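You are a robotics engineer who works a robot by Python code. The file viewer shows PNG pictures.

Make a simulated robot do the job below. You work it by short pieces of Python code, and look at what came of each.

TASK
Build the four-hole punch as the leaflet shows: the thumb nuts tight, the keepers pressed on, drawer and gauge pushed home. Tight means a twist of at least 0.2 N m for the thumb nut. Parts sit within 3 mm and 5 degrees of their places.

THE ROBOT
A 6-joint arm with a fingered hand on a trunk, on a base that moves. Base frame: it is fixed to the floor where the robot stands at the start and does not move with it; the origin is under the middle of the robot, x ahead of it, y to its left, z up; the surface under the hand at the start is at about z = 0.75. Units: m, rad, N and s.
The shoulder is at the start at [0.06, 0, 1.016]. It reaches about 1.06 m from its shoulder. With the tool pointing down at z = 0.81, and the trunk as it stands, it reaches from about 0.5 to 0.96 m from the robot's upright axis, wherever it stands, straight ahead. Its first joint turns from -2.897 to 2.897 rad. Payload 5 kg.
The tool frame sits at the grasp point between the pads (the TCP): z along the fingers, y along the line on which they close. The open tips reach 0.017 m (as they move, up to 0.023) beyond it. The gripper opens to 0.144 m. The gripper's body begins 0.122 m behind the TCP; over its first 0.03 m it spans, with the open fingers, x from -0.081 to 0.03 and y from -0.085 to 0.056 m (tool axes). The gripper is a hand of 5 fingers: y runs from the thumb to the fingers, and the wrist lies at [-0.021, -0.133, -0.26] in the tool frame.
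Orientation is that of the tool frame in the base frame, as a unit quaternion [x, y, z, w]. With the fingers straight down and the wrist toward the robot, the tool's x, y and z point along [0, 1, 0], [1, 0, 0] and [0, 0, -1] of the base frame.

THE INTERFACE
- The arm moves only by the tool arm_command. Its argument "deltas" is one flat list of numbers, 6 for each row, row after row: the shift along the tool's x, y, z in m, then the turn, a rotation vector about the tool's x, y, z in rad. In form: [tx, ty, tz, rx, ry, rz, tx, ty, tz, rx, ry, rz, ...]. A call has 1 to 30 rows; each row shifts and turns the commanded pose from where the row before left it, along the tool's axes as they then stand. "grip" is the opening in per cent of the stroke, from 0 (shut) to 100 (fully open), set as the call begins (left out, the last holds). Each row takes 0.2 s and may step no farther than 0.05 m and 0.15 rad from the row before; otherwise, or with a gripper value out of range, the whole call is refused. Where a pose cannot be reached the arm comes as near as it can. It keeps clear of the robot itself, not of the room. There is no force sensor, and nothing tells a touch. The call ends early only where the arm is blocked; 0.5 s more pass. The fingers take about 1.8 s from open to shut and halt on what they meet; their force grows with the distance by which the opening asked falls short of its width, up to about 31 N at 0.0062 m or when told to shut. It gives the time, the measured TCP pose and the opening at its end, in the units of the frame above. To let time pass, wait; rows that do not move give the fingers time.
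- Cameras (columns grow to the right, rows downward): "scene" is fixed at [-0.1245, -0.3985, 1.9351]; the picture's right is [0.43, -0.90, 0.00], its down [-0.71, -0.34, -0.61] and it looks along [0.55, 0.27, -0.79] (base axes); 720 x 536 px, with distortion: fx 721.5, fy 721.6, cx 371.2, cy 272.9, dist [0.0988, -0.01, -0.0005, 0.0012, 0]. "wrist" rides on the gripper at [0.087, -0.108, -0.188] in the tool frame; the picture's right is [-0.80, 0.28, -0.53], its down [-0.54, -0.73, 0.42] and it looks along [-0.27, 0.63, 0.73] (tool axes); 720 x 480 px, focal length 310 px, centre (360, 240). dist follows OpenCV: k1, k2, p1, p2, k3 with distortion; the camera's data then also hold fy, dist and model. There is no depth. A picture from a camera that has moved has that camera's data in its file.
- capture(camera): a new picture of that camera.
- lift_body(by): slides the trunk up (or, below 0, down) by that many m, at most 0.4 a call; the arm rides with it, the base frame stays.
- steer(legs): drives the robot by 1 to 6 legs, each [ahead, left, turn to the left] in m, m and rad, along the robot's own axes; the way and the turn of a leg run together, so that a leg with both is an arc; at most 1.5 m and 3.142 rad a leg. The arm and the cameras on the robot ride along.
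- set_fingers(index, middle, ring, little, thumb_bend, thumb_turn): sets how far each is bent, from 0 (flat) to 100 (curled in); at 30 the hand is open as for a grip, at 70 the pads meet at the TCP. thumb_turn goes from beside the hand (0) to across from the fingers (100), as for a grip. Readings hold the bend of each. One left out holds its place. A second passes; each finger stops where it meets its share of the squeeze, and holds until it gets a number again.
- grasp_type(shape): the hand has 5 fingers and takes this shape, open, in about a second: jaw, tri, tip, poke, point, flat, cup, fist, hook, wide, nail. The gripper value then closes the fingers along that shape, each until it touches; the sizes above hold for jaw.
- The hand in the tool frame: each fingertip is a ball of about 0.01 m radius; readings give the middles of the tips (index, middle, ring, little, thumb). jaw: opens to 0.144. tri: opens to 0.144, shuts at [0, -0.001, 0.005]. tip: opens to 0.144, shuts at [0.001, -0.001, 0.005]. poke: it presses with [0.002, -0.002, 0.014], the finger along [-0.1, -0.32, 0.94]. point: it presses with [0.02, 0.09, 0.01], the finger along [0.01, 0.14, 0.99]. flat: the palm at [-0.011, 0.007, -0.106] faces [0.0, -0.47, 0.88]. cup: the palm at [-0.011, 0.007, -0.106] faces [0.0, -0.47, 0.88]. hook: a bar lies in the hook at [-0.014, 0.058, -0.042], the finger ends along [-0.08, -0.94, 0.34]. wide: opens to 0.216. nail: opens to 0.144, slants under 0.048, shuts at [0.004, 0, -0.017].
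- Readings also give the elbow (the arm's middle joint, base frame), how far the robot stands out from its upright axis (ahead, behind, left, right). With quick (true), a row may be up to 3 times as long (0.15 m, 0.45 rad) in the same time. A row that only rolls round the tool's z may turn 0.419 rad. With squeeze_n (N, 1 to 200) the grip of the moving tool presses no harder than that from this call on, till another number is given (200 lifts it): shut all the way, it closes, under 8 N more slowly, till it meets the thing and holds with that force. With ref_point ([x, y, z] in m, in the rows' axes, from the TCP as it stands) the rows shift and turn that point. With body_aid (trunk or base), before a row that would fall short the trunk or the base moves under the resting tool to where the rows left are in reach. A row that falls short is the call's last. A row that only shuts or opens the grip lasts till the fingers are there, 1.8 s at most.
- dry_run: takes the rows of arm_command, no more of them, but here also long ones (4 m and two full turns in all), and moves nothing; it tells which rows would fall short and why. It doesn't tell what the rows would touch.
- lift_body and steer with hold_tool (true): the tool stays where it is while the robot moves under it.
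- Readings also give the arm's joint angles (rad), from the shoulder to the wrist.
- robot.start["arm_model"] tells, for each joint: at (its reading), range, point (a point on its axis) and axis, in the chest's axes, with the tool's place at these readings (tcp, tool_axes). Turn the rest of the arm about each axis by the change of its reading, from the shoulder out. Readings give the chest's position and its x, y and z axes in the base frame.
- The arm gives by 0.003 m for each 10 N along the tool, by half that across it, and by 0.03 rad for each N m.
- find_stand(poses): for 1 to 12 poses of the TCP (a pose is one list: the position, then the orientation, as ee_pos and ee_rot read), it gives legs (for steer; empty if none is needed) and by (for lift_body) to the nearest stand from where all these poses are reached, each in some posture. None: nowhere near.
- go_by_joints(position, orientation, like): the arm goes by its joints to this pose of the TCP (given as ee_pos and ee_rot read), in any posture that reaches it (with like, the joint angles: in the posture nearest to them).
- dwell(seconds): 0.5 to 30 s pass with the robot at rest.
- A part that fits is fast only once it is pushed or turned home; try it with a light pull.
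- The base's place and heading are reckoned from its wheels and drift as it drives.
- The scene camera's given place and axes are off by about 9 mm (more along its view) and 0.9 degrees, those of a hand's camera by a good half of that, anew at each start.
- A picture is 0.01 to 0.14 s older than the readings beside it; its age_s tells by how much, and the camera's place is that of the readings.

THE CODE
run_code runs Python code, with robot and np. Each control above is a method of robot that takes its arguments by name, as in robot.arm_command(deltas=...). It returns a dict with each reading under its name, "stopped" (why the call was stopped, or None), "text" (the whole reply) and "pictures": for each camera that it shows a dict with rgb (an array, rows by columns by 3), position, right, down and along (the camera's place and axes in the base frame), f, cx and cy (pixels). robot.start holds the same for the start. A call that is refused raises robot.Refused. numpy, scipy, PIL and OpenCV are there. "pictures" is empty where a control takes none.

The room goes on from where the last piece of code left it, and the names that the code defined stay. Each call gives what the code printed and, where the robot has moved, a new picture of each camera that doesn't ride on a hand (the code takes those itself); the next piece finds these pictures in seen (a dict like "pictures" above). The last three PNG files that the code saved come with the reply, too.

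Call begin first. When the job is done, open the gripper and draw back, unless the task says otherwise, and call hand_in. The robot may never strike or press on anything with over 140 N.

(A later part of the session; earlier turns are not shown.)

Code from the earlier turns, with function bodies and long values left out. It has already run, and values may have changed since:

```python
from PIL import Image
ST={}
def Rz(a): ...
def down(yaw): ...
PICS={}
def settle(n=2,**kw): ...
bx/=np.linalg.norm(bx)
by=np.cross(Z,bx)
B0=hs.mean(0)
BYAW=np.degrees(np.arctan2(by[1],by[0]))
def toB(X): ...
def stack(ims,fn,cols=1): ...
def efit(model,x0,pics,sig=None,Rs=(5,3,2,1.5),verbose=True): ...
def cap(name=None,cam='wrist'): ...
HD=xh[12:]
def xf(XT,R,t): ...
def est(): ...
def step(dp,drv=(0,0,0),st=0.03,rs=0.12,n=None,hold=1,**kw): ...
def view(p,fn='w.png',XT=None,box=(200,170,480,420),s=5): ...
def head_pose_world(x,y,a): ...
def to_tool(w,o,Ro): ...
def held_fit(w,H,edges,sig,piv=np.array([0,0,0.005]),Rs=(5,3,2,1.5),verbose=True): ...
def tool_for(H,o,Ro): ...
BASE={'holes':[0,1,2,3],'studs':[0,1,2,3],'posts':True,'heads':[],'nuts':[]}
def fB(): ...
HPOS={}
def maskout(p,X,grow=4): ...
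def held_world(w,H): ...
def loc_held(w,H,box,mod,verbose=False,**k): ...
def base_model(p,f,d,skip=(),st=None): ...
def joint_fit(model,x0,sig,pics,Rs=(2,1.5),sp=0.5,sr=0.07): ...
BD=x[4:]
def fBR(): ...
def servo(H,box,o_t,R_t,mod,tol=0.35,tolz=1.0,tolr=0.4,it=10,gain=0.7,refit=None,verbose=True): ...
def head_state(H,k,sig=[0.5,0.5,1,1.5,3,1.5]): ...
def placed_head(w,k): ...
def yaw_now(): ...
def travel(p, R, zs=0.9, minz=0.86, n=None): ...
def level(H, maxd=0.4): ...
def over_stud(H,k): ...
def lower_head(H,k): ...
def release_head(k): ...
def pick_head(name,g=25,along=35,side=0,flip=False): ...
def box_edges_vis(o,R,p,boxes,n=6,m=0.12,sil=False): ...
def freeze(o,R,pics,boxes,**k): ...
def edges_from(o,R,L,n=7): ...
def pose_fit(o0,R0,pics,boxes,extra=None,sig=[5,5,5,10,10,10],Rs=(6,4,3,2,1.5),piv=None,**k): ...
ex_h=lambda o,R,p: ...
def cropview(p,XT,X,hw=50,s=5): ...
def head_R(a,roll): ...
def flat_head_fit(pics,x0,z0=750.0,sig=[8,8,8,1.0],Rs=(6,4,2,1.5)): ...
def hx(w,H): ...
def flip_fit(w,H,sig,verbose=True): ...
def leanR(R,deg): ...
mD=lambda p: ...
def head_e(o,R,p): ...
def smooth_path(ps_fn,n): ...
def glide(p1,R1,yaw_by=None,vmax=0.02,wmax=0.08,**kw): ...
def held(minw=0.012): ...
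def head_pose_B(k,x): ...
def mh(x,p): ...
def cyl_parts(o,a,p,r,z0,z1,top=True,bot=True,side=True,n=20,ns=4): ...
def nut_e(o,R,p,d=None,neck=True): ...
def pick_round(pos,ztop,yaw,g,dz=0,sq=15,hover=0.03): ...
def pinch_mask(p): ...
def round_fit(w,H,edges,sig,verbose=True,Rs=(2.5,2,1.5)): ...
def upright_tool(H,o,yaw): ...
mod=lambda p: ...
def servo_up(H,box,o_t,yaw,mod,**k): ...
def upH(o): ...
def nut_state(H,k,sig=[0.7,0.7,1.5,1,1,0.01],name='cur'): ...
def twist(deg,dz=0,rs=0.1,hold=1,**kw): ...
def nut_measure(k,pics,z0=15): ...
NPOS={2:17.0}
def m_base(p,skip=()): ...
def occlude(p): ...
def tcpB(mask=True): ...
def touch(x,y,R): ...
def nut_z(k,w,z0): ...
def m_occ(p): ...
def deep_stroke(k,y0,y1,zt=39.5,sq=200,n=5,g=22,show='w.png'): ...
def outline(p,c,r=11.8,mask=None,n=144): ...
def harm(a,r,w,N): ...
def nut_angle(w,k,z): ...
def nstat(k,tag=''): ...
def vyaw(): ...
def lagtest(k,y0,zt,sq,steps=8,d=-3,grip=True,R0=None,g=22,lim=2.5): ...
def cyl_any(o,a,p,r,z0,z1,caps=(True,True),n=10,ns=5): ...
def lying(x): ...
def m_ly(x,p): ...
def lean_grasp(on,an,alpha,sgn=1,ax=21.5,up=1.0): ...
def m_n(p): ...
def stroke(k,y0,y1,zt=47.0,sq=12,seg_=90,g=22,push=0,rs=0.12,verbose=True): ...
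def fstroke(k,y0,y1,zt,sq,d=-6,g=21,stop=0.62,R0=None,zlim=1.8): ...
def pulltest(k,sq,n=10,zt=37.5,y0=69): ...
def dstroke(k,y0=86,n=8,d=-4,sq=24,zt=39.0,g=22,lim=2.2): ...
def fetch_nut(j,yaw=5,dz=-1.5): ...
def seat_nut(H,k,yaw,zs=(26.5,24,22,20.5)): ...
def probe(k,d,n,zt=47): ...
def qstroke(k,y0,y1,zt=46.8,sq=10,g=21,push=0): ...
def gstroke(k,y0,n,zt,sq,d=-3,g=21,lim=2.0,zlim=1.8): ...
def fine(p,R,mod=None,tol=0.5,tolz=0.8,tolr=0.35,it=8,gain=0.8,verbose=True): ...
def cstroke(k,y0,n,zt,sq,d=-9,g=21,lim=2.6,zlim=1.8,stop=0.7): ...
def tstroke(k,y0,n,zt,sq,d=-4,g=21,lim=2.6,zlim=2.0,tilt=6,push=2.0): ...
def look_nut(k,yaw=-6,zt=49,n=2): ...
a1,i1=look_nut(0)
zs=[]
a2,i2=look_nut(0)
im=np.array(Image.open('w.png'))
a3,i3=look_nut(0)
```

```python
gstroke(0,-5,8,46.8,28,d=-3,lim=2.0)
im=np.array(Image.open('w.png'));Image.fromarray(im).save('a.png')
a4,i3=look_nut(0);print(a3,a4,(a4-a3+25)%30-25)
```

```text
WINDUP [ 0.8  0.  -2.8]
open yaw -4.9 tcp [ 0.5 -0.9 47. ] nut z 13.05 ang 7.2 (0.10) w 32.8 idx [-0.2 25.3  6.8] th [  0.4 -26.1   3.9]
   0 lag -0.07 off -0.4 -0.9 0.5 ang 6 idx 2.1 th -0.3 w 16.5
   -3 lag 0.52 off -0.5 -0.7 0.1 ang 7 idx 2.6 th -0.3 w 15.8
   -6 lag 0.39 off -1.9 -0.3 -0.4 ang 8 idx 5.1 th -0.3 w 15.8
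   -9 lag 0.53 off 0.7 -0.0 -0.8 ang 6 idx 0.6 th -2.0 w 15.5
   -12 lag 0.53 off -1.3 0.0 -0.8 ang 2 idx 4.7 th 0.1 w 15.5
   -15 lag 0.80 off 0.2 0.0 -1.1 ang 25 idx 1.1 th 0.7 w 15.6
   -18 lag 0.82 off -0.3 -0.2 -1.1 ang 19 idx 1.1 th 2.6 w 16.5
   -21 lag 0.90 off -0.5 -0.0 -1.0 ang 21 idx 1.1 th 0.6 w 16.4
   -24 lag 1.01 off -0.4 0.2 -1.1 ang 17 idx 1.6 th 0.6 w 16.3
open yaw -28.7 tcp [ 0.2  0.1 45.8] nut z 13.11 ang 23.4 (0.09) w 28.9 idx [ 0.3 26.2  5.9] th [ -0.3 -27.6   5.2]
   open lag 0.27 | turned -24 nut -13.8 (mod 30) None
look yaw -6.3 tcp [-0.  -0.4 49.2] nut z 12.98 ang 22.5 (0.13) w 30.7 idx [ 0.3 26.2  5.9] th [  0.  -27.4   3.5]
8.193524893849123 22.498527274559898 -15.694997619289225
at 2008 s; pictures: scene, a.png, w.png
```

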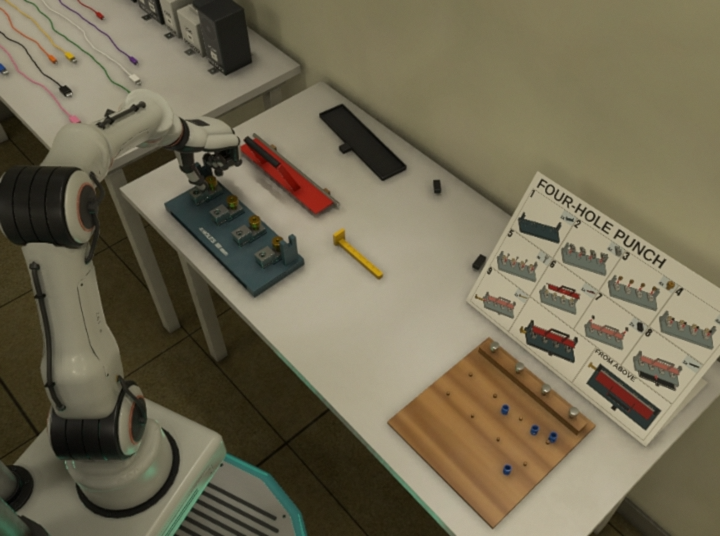

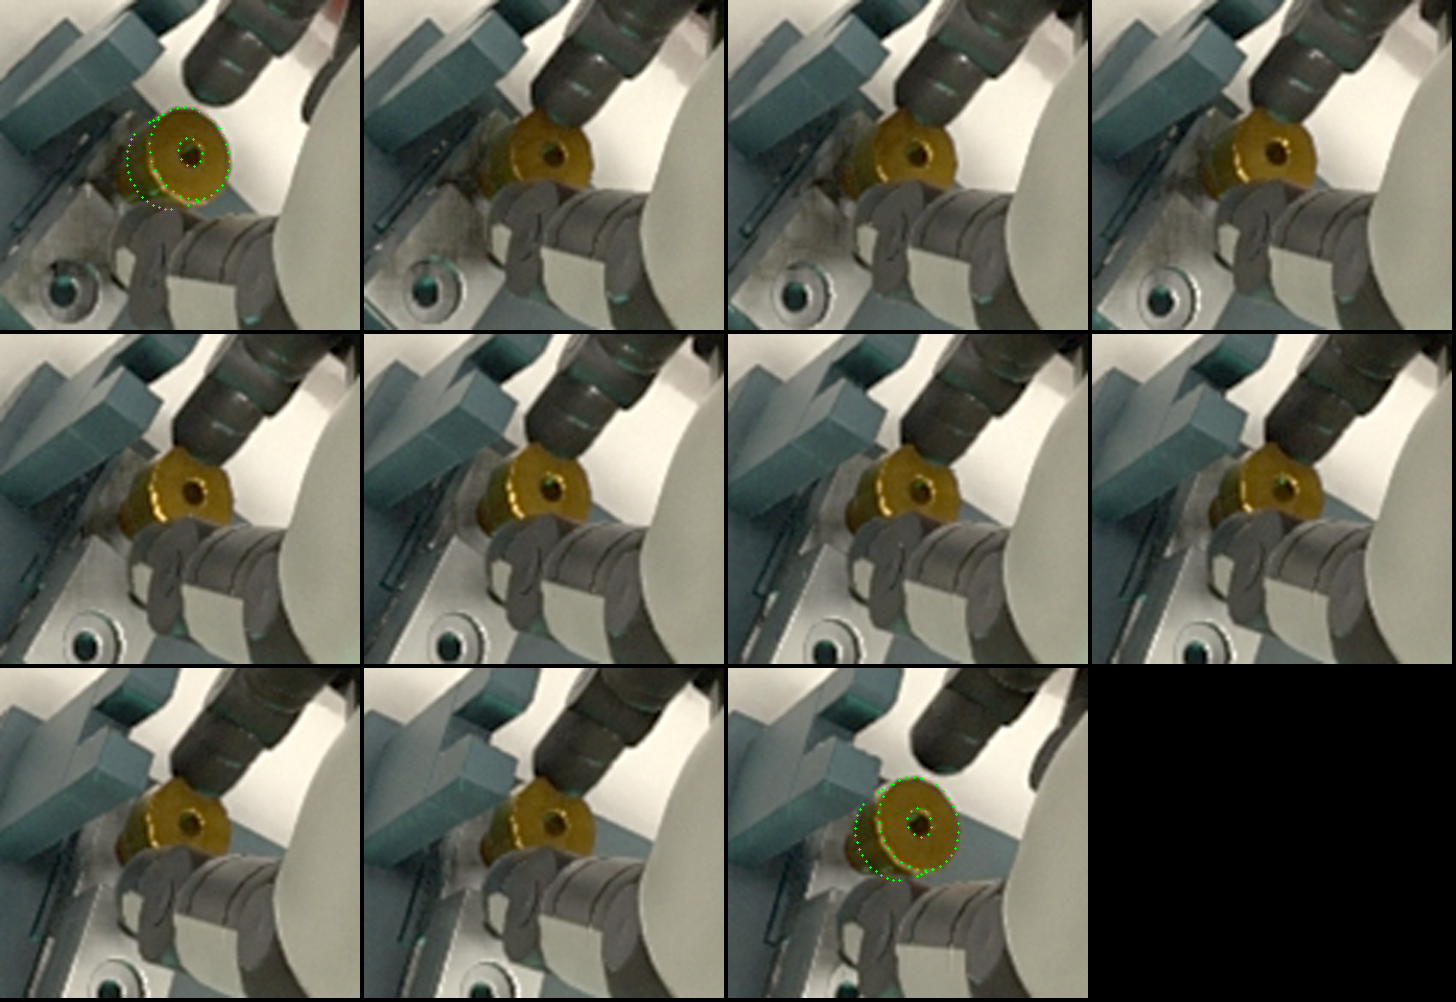

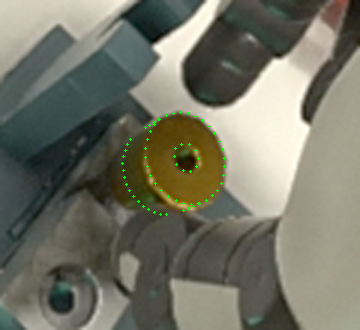

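```python
def goto_nut(k,yaw=-6):
    p,R=est();glide(np.r_[p[:2],fB()(0,0,70)[2]],R,vmax=0.012)
    glide(fB()(-120+80*k,41,70),down(yaw),vmax=0.02)
    fine(fB()(-120+80*k,41,70),down(yaw),m_occ,tol=1,tolz=1,it=3)
    step([0,0,-0.02],st=0.007)
    return look_nut(k,yaw)
a0,im=goto_nut(1)
y0=(a0+15+20)%30-20;print('flats yaw',y0)
gstroke(1,y0,7,46.7,26,d=-3,lim=2.0)
Image.open('w.png').save('a.png')
a1,i3=look_nut(1);print(a0,a1,(a1-a0+25)%30-25)
```

```text
fine 2 err [-0.45 -0.71 -0.49] [-0.1  -0.07 -0.12] vis-est [-0.7 -0.9 -0.6] t 2012.5
look yaw -6.1 tcp [ 0.3  0.6 49.4] nut z 12.53 ang 12.8 (0.14) w 30.7 idx [ 0.3 26.2  5.9] th [  0.  -27.4   3.5]
flats yaw -2.1657673683700622
open yaw -2.2 tcp [-0.2 -0.2 46.4] nut z 12.36 ang 12.5 (0.12) w 30.7 idx [ 0.3 26.2  5.9] th [  0.  -27.4   3.5]
   0 lag -0.02 off 10.5 -0.6 1.4 ang 28 idx 6.2 th -5.6 w 9.4
open yaw -2.3 tcp [-2.8  0.  48.7] nut z 12.59 ang 15.7 (0.26) w 31.1 idx [-0.3 26.   6. ] th [ -0.1 -25.8   3.7]
   open lag -0.03 | turned 0 nut 3.1 (mod 30) slide
look yaw -5.9 tcp [-0.1 -0.1 49.2] nut z 11.22 ang 16.5 (0.35) w 30.3 idx [-0.3 26.   6. ] th [ -0.1 -25.8   3.7]
12.834232631629938 16.50091279649311 3.6666801648631733
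at 2025 s; pictures: scene, a.png, w.png
```

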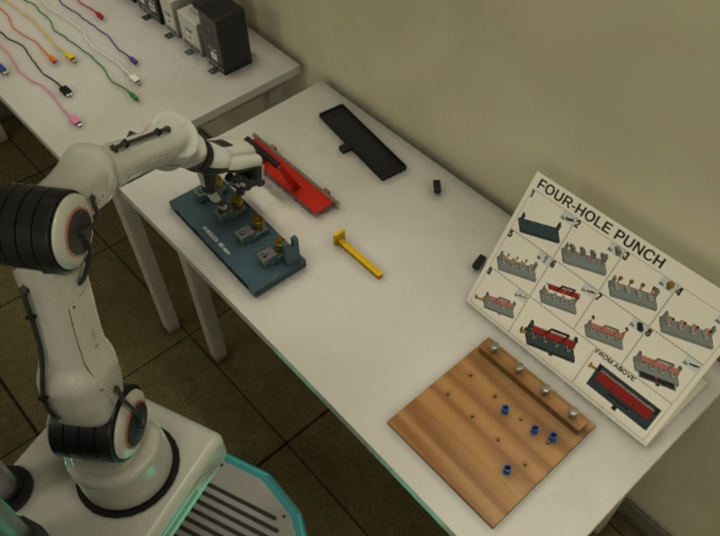

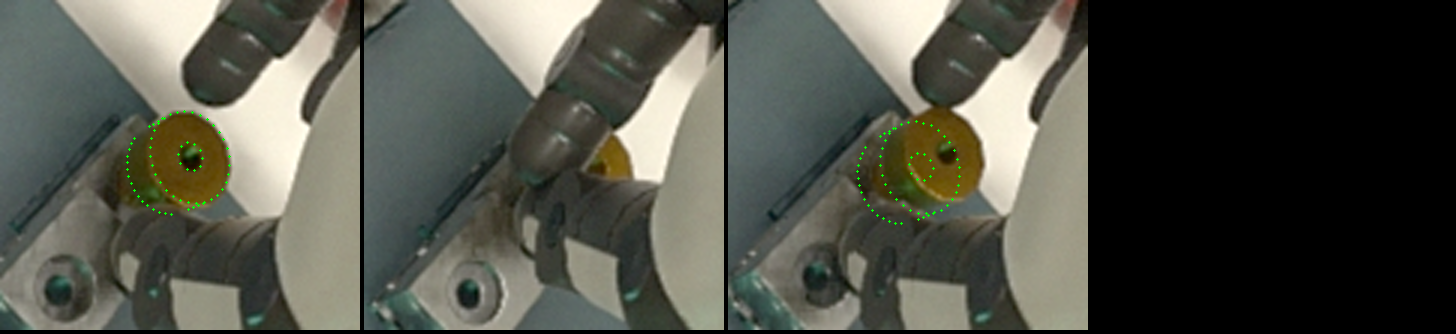

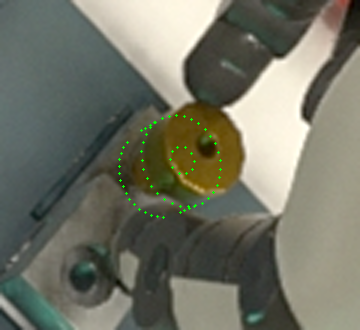

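```python
step([0,0,0.05],st=0.01)
print(B0,bx,by,BYAW,BD,HD)
w=cap('b1');view(w,'a.png',XT=m_base(w),box=(100,100,560,480),s=3);
```

```text
[0.6803 0.3246 0.7732] [-0.3633 -0.9317  0.    ] [ 0.9317 -0.3633  0.    ] -21.304082311579144 [164.9225 -59.8741  69.9014   2.7598 146.0721 157.8037  28.1485  39.      53.      61.804   68.8453 -20.8021  40.9743  26.873    2.0844   1.0212] [12.0682 27.0897 12.7287 14.732  19.262  52.8092 40.8653  3.7375  7.6985]
at 2027 s; pictures: scene, a.png
```

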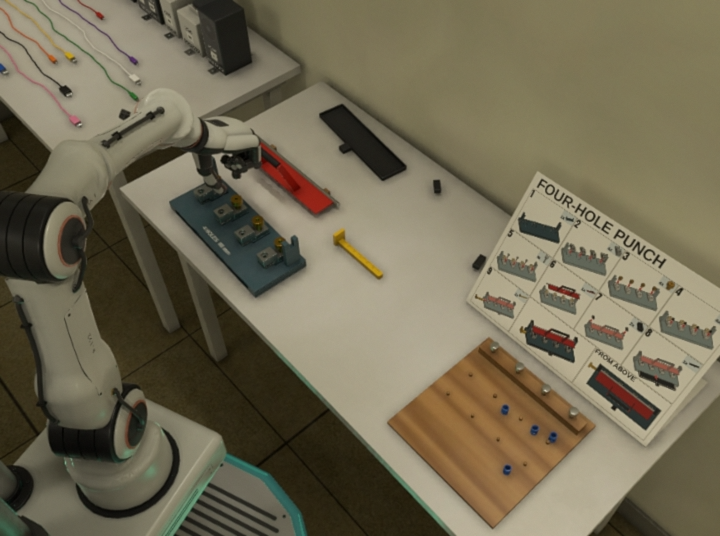

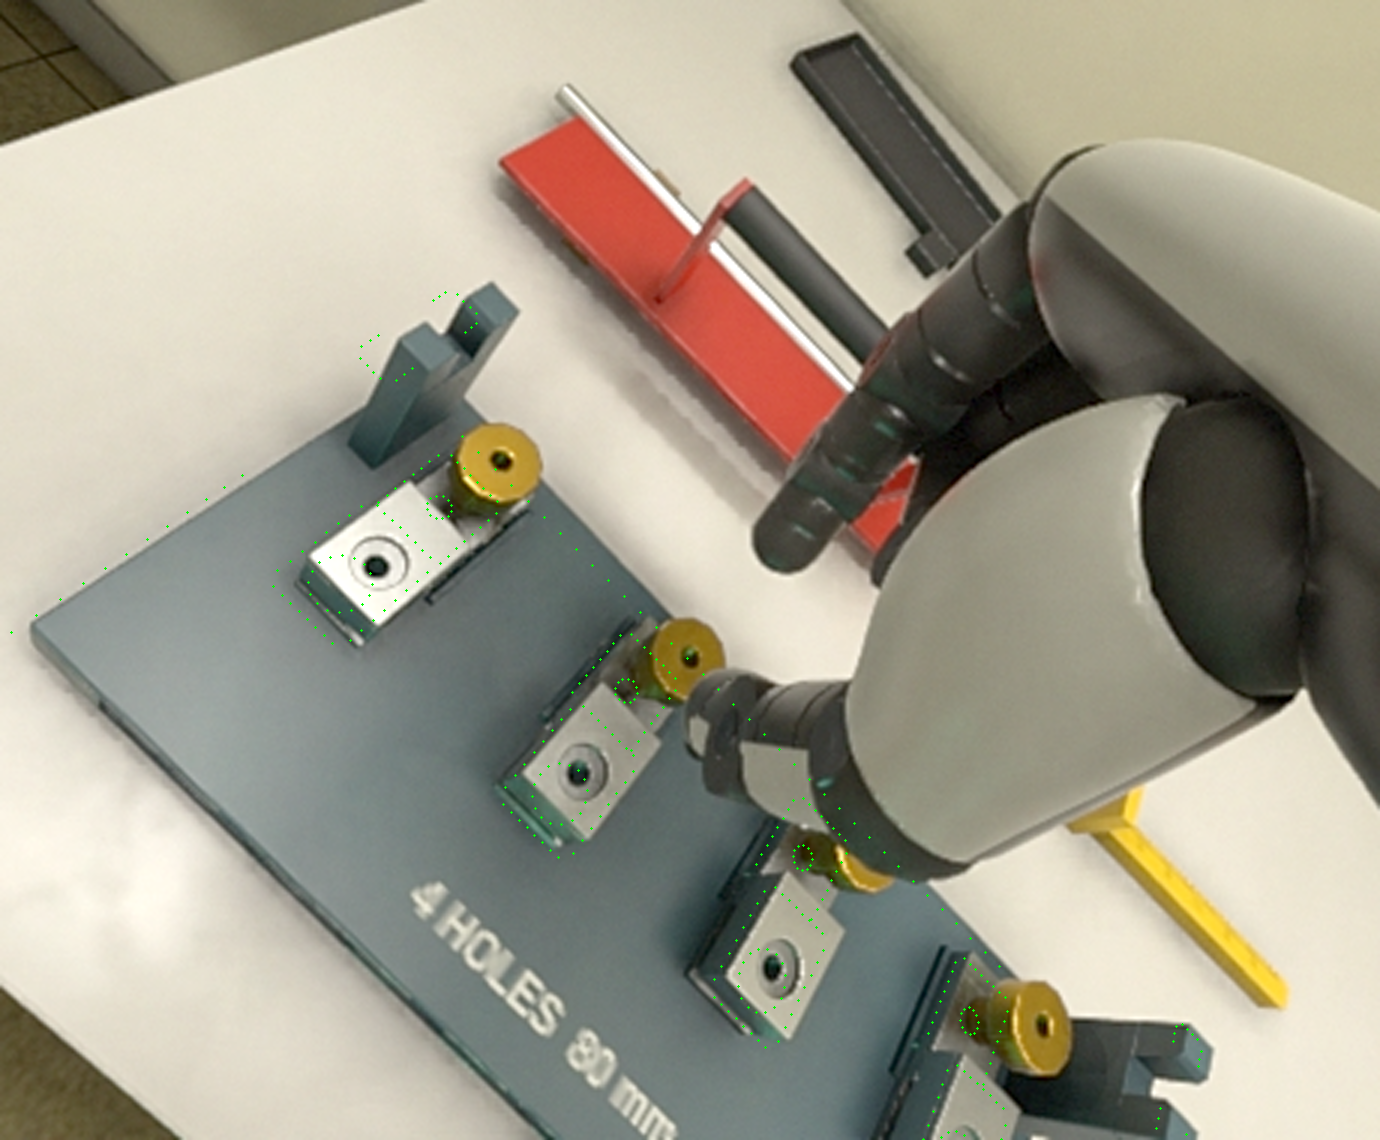

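```python
def move_base(x):
    global B0,bx,by,BYAW
    R=Rz(x[2]);nB=B0+1e-3*(x[0]*bx+x[1]*by);t=nB-R@B0
    for k in HPOS:
        o,u,v,w_=HPOS[k];HPOS[k]=(R@o+t,R@u,R@v,R@w_)
    B0=nB;bx=R@bx;by=R@by;BYAW+=x[2]
def rebase(pics,x0=(0,0,0),Rs=(8,5,3,2,1.5),mod=None):
    mod=mod or m_base;M={id(p):mod(p) for p in pics}
    def model(x,p):
        R=Rz(x[2]);t=B0+1e-3*(x[0]*bx+x[1]*by)-R@B0;return xf(M[id(p)],R,t)
    x=efit(model,x0,pics,sig=[10,10,3],Rs=Rs);move_base(x);return x
BASE['studs']=[]
glide(fB()(60,20,110),down(-21),vmax=0.02);w2=cap('b2')
x=rebase([PICS['b1'],w2],x0=(5,5,-1.3));print(x,B0,BYAW)
view(PICS['b1'],'a.png',XT=m_base(PICS['b1']),box=(100,140,520,480),s=3);view(w2,'w.png',XT=m_base(w2),box=(60,100,520,480),s=3);
```

```text
[ 2.27  7.31 -1.78] sd [0.03 0.03 0.02] n 658 med 0.44
[ 2.2665  7.3065 -1.7767] [0.6863 0.3198 0.7732] -23.080801199207695
at 2029 s; pictures: scene, a.png, w.png
```

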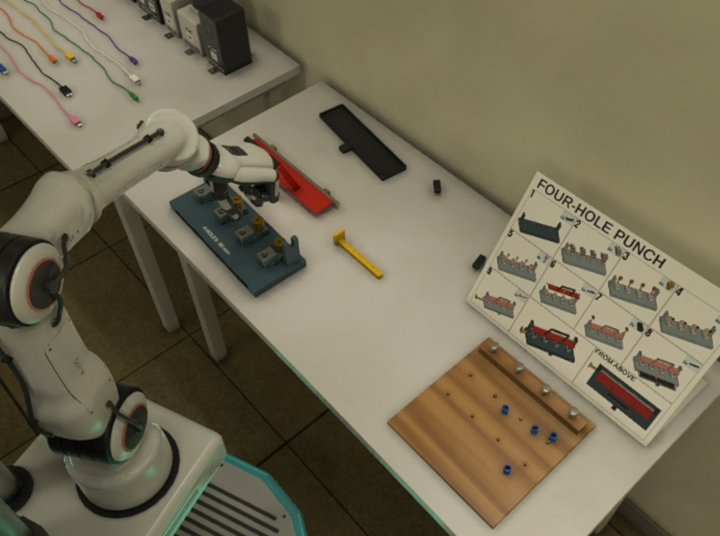

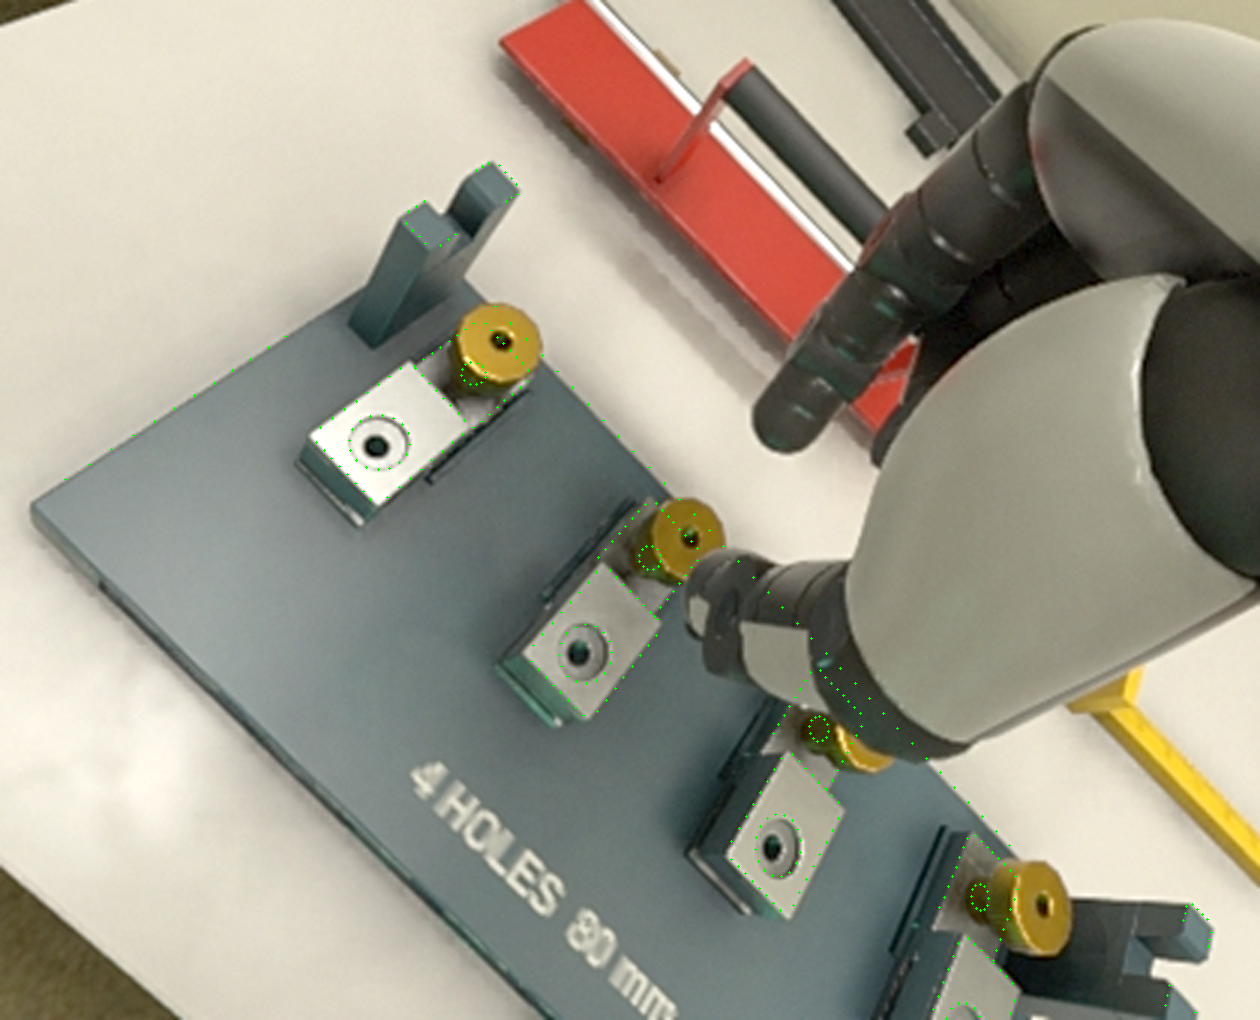

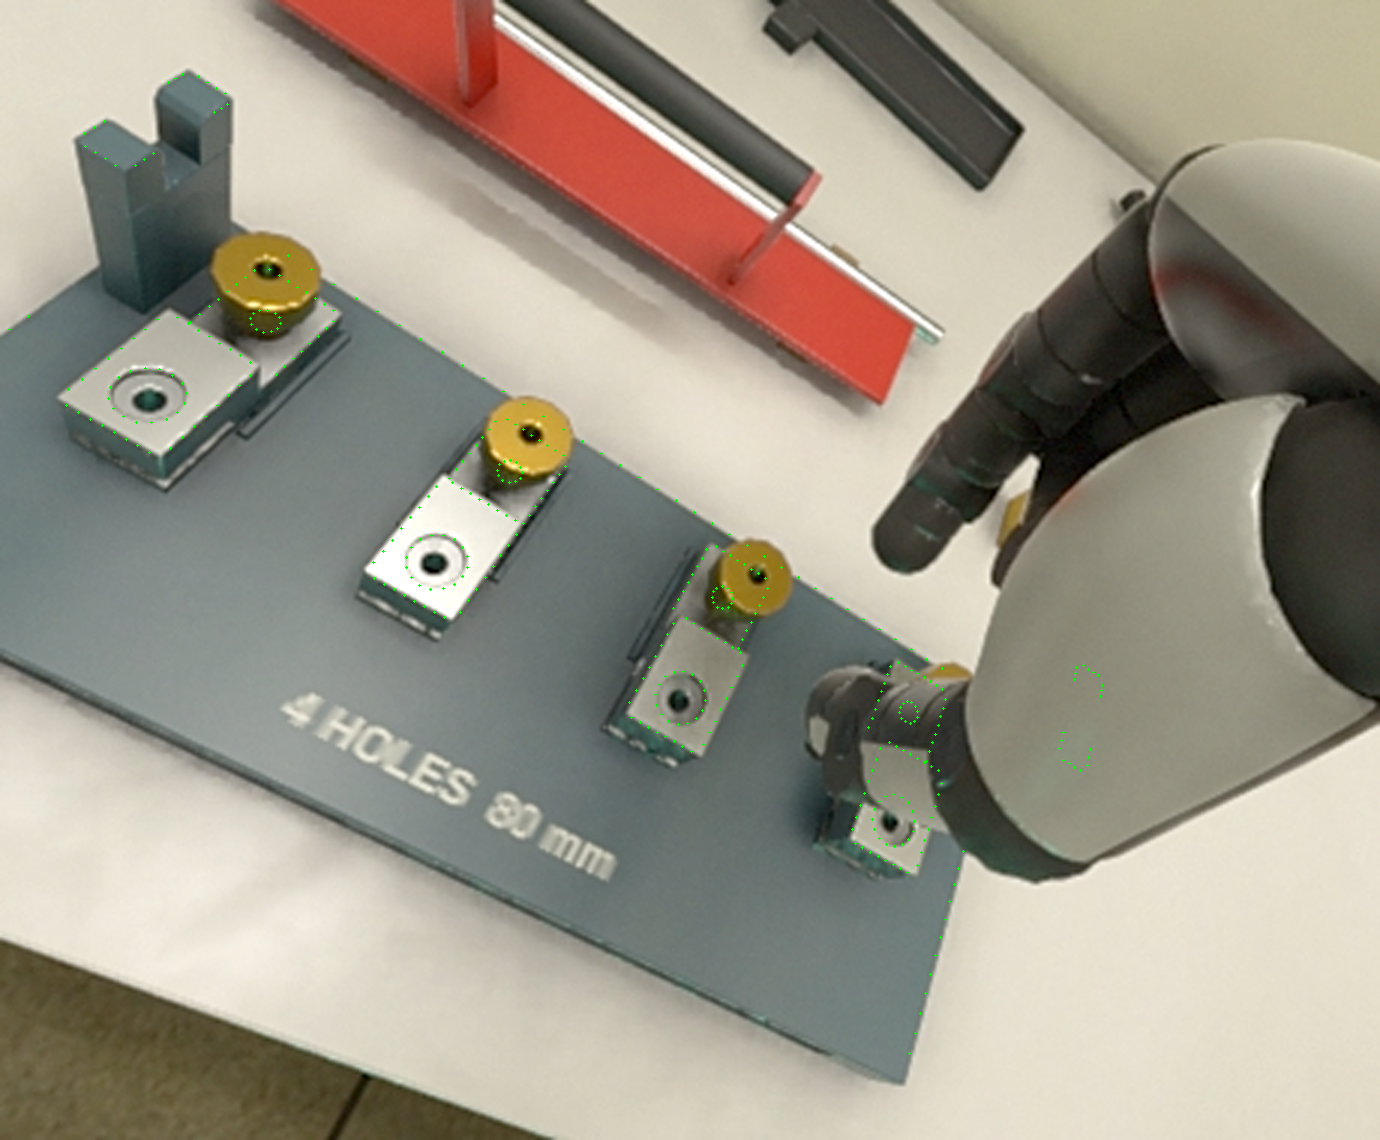

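```python
NPOS[1]=12.6
def side_to(k,yaw):
    p,R=est()
    if toB(p)[2]<69: glide(np.r_[p[:2],fB()(0,0,75)[2]],R,vmax=0.012)
    settle(1,grip=22)
    glide(fB()(-120+80*k,41,90),down(yaw),yaw_by=yaw-yaw_now(),vmax=0.02,wmax=0.12)
    fine(fB()(-120+80*k,41,60),down(yaw),m_occ,tol=0.8,tolz=1,it=5)
    step([0,0,-0.011],st=0.006)
    z,im,t=nstat(k,'above');return PICS['cur']['ang'],im
a0,im=side_to(1,80);view(PICS['cur'],'a.png',XT=m_base(PICS['cur']));stack([im],'w.png',1)
```

```text
fine 2 err [-0.02  0.76  0.97] [0.16 0.04 0.07] vis-est [ 1.   0.6 -0.9] t 2036.0
above yaw 80.1 tcp [-0.3  0.2 49.1] nut z 12.69 ang 11.3 (0.07) w 32.8 idx [ 1.5 24.7  4.7] th [ -0.8 -26.7   4. ]
at 2037 s; pictures: scene, a.png, w.png
```

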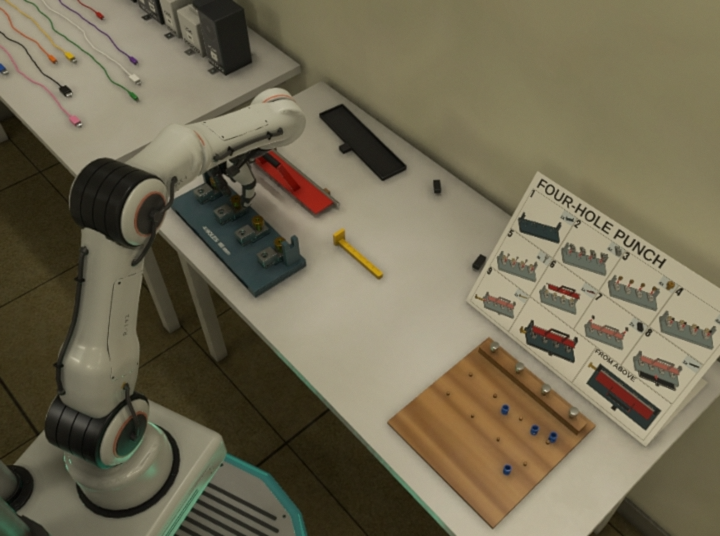

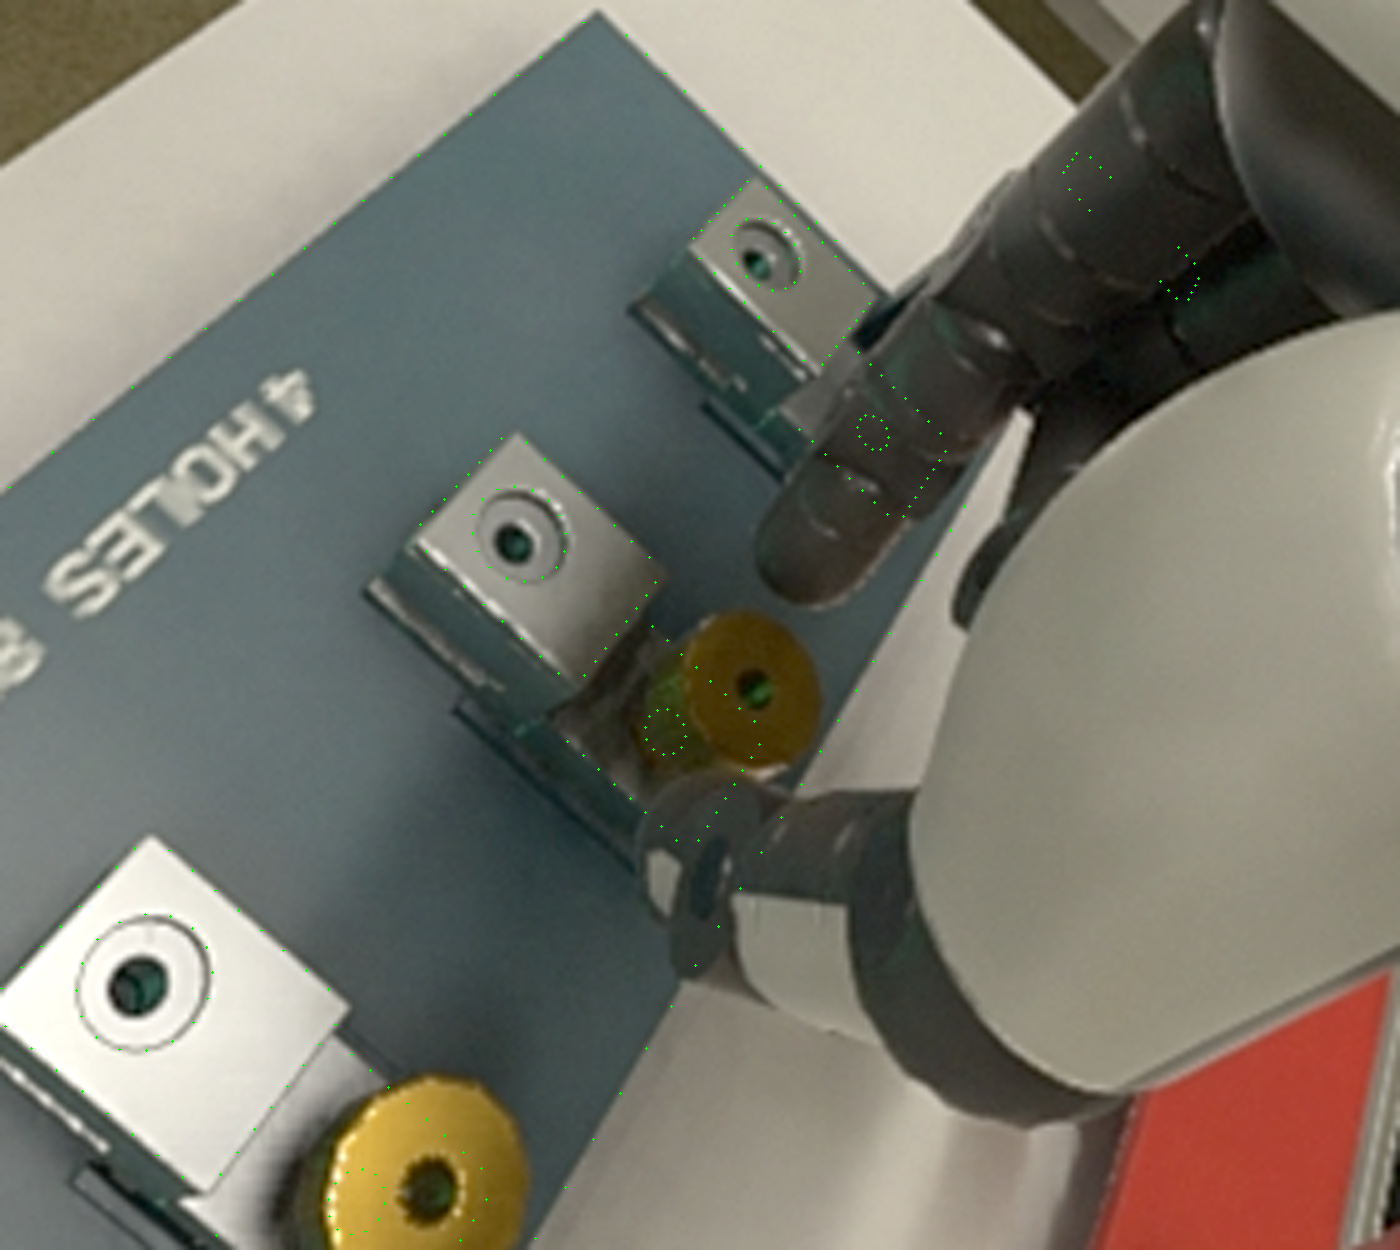

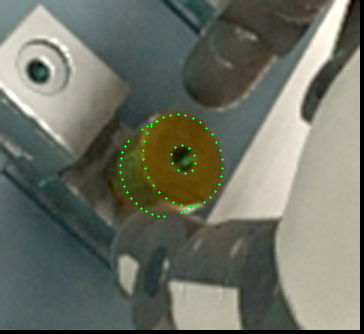

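```python
dstroke(1,y0=84,n=7,d=-3,sq=22,zt=39.0,lim=2.0)
```

```text
open yaw 84.1 tcp [-0.4 -0.1 39. ] nut z 13.02 ang 10.6 (0.15) w 32.8 idx [ 1.5 24.7  4.7] th [ -0.8 -26.7   4. ]
   0 lag 0.05 off -0.1 0.1 -0.1 ang 13 idx 0.9 th -0.9
   -3 lag 0.04 off -0.0 -0.1 -0.3 ang 14 idx 1.7 th -0.6
   -6 lag 0.26 off 0.4 0.3 -0.6 ang 14 idx 1.4 th -1.5
   -9 lag 0.40 off 0.2 -0.1 -0.5 ang 11 idx 3.1 th -2.8
   -12 lag 0.33 off 0.3 -0.0 -0.7 ang 14 idx 3.1 th -2.8
   -15 lag 0.38 off 0.5 -0.3 -0.3 ang 9 idx 2.2 th -2.8
   -18 lag 0.04 off 2.6 0.1 -0.7 ang 8 idx 1.6 th 6.9
open yaw 66.1 tcp [-0.7  0.6 39.3] nut z 12.40 ang 6.9 (0.03) w 32.4 idx [-0.2 26.2  5.8] th [  1.6 -27.1   3.9]
   open lag -0.03 | turned -18 nut -3.7 (mod 30) slide
at 2049 s; pictures: scene, w.png
```

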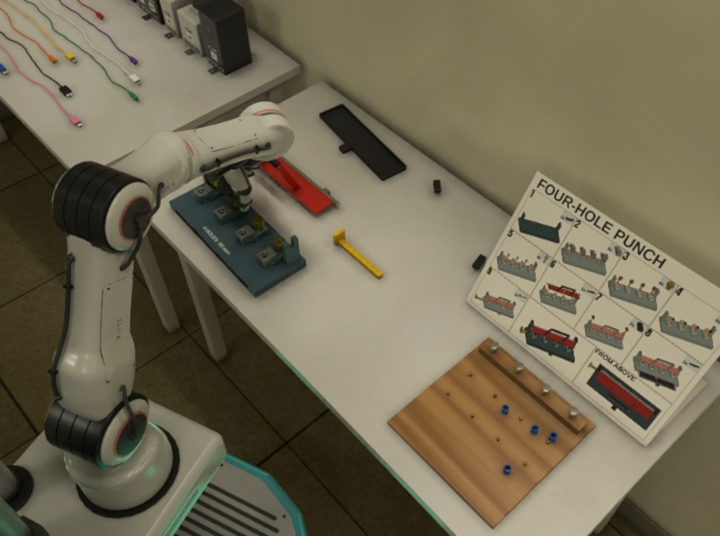

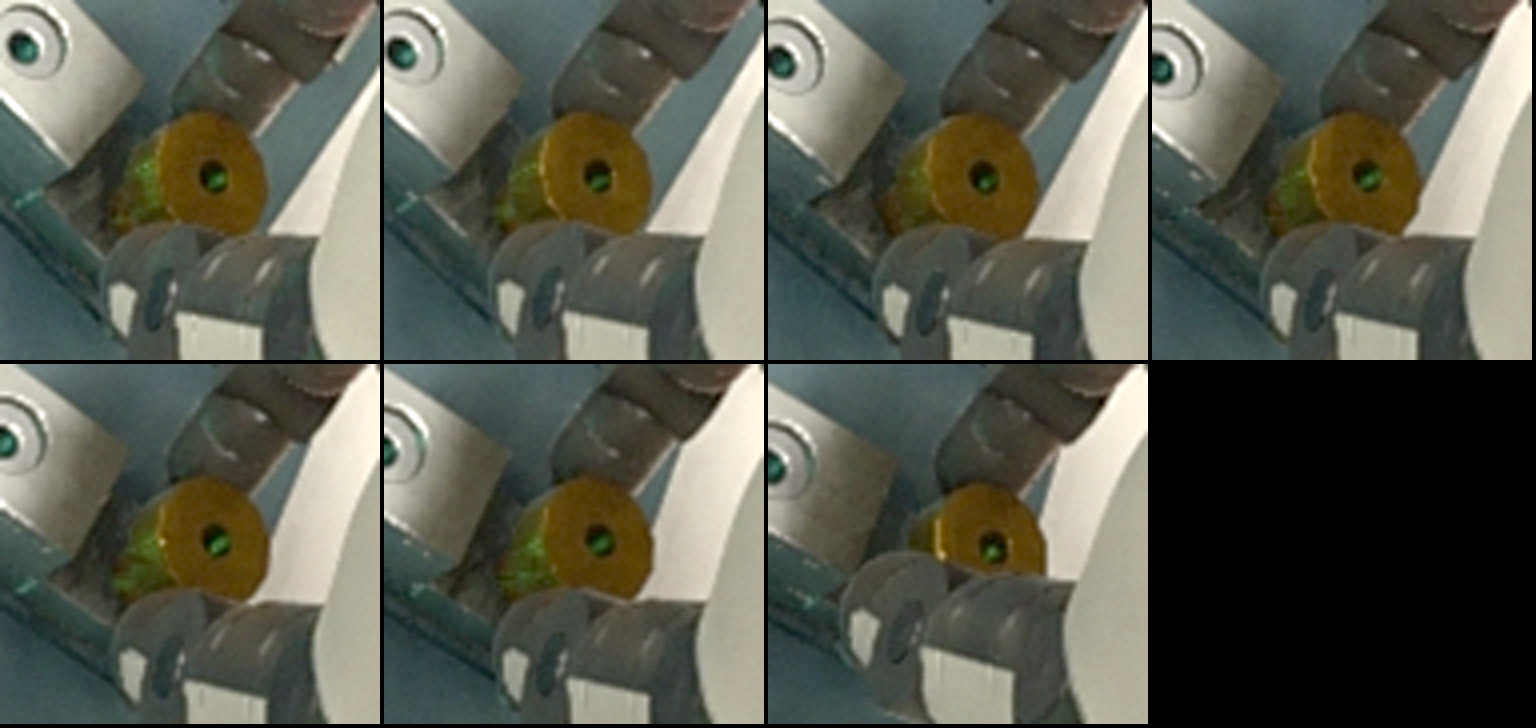

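```python
dstroke(1,y0=83,n=7,d=-3,sq=31,zt=39.0,lim=2.0)
Image.open('w.png').save('a.png')
twist(0,dz=10);twist(80-yaw_now());nstat(1,'above');
```

```text
open yaw 82.9 tcp [-0.2  0.1 39.4] nut z 12.65 ang 11.8 (0.06) w 32.7 idx [-0.2 26.2  5.8] th [  1.6 -27.1   3.9]
   0 lag 0.19 off 1.0 0.1 0.2 ang 11 idx 1.5 th -1.3
   -3 lag 0.48 off 1.3 0.2 0.0 ang 14 idx 1.5 th -1.3
   -6 lag 0.33 off 1.7 0.2 0.1 ang 10 idx 1.5 th -3.6
   -9 lag 0.48 off 1.8 0.2 0.0 ang 11 idx 1.2 th -3.6
   -12 lag 0.18 off -0.9 -0.4 0.0 ang 11 idx 5.3 th -0.8
   -15 lag 0.87 off 0.3 0.2 0.0 ang 28 idx 1.1 th 0.4
   -18 lag 0.70 off -1.7 -0.5 0.2 ang 0 idx 5.0 th 1.8
   -21 lag 0.83 off -0.3 -0.1 0.1 ang 24 idx 0.9 th 1.8
open yaw 62.1 tcp [-0.2  0.5 39.1] nut z 12.64 ang 20.3 (0.08) w 30.7 idx [ 0.  25.9  5.1] th [ -1.1 -26.5   5.2]
   open lag 0.18 | turned -21 nut 8.6 (mod 30) None
above yaw 80.2 tcp [-0.2 -0.1 48.7] nut z 12.63 ang 19.3 (0.18) w 30.7 idx [ 0.  25.9  5.1] th [ -1.1 -26.5   5.2]
at 2066 s; pictures: scene, a.png, w.png
```

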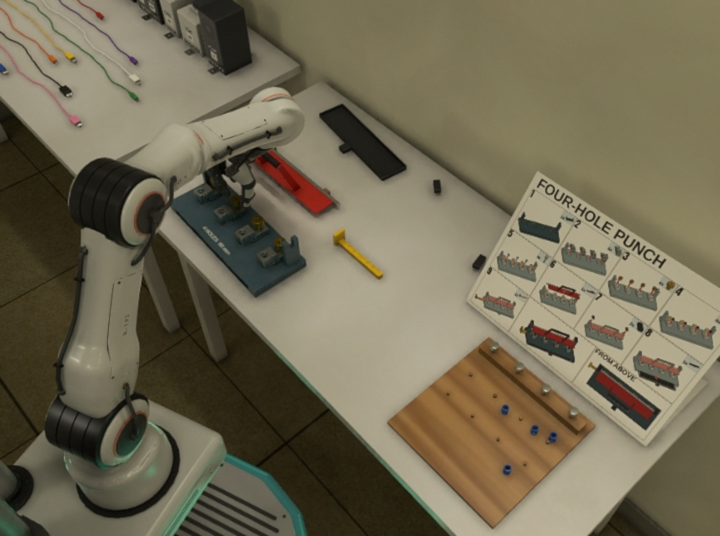

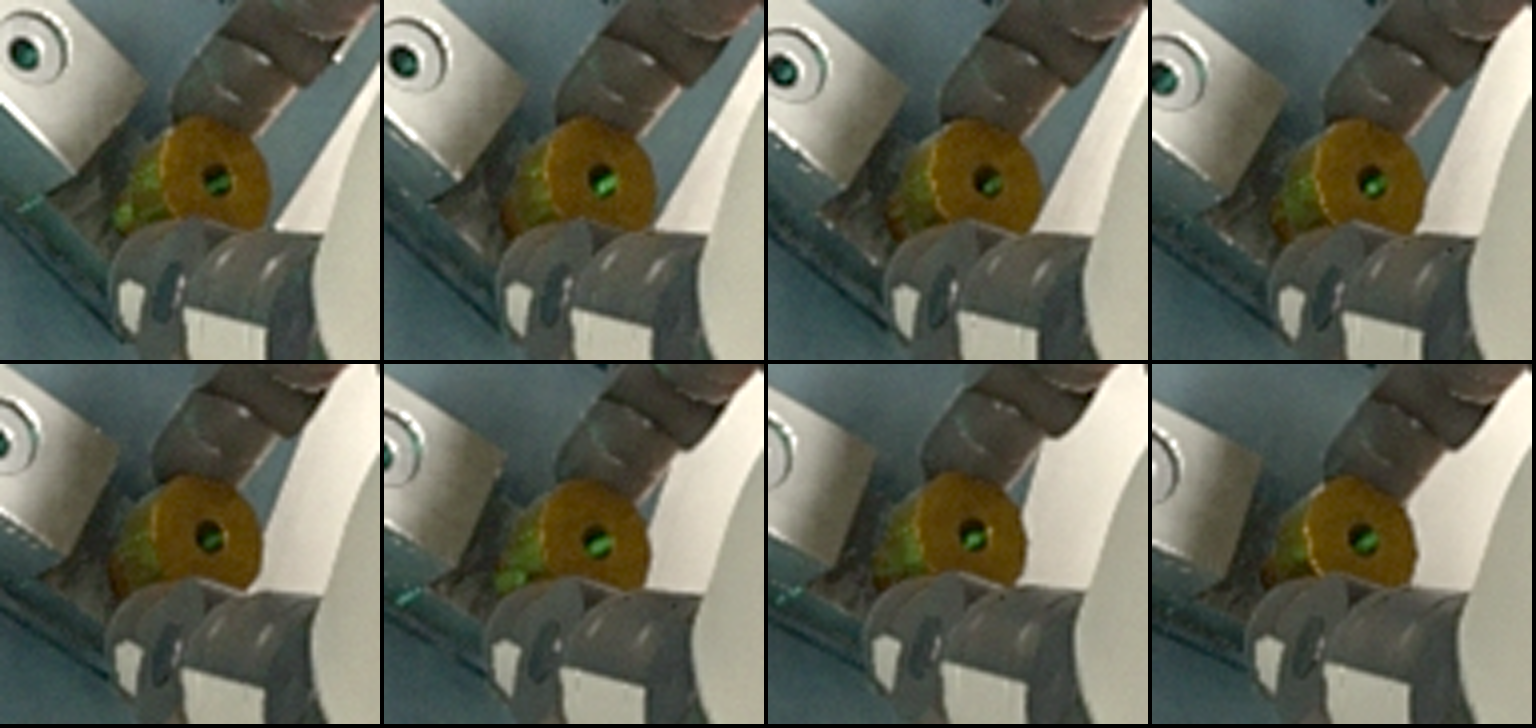

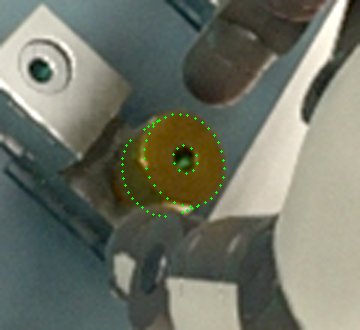

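```python
NPOS[2]=12.8
a0,im=side_to(2,80);y0=60+(a0+15)%30;y0=y0 if y0>72 else y0+30;y0=min(y0,90);print('y0',y0)
dstroke(2,y0=y0,n=7,d=-3,sq=31,zt=39.0,lim=2.2)
Image.open('w.png').save('a.png')
twist(0,dz=10);twist(80-yaw_now());nstat(2,'above');
```

```text
fine 4 err [-0.08 -0.32  0.69] [-0.17 -0.03  0.03] vis-est [ 0.7 -0.6 -0.5] t 2072.0
above yaw 80.0 tcp [ 0.7 -0.9 49.9] nut z 13.06 ang 19.7 (0.13) w 30.7 idx [ 0.  25.9  5.1] th [ -1.1 -26.5   5.2]
y0 90
open yaw 90.2 tcp [ 0.4 -0.4 39.5] nut z 13.23 ang 15.3 (0.06) w 30.7 idx [ 0.  25.9  5.1] th [ -1.1 -26.5   5.2]
   0 lag 0.12 off 0.8 -0.2 0.4 ang 20 idx 0.6 th -0.2
   -3 lag -0.10 off 1.1 -0.1 0.1 ang 20 idx 0.6 th -0.4
   -6 lag 0.22 off 1.0 0.0 0.0 ang 19 idx 0.6 th -1.8
   -9 lag -0.02 off 0.3 -0.2 0.0 ang 19 idx 3.7 th -1.8
   -12 lag 0.15 off 0.7 -0.6 0.8 ang 17 idx 3.8 th -1.8
   -15 lag 0.08 off 2.8 0.1 0.8 ang 19 idx 2.7 th 9.2
open yaw 74.9 tcp [ 0.4 -0.8 40.2] nut z 12.85 ang 17.4 (0.18) w 33.0 idx [-0.2 25.8  5.9] th [  0.3 -26.8   3.2]
   open lag -0.30 | turned -15 nut 2.1 (mod 30) slide
above yaw 80.2 tcp [-0.5 -0.3 50.2] nut z 13.07 ang 18.3 (0.14) w 33.0 idx [-0.2 25.8  5.9] th [  0.3 -26.8   3.2]
at 2088 s; pictures: scene, a.png, w.png
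```

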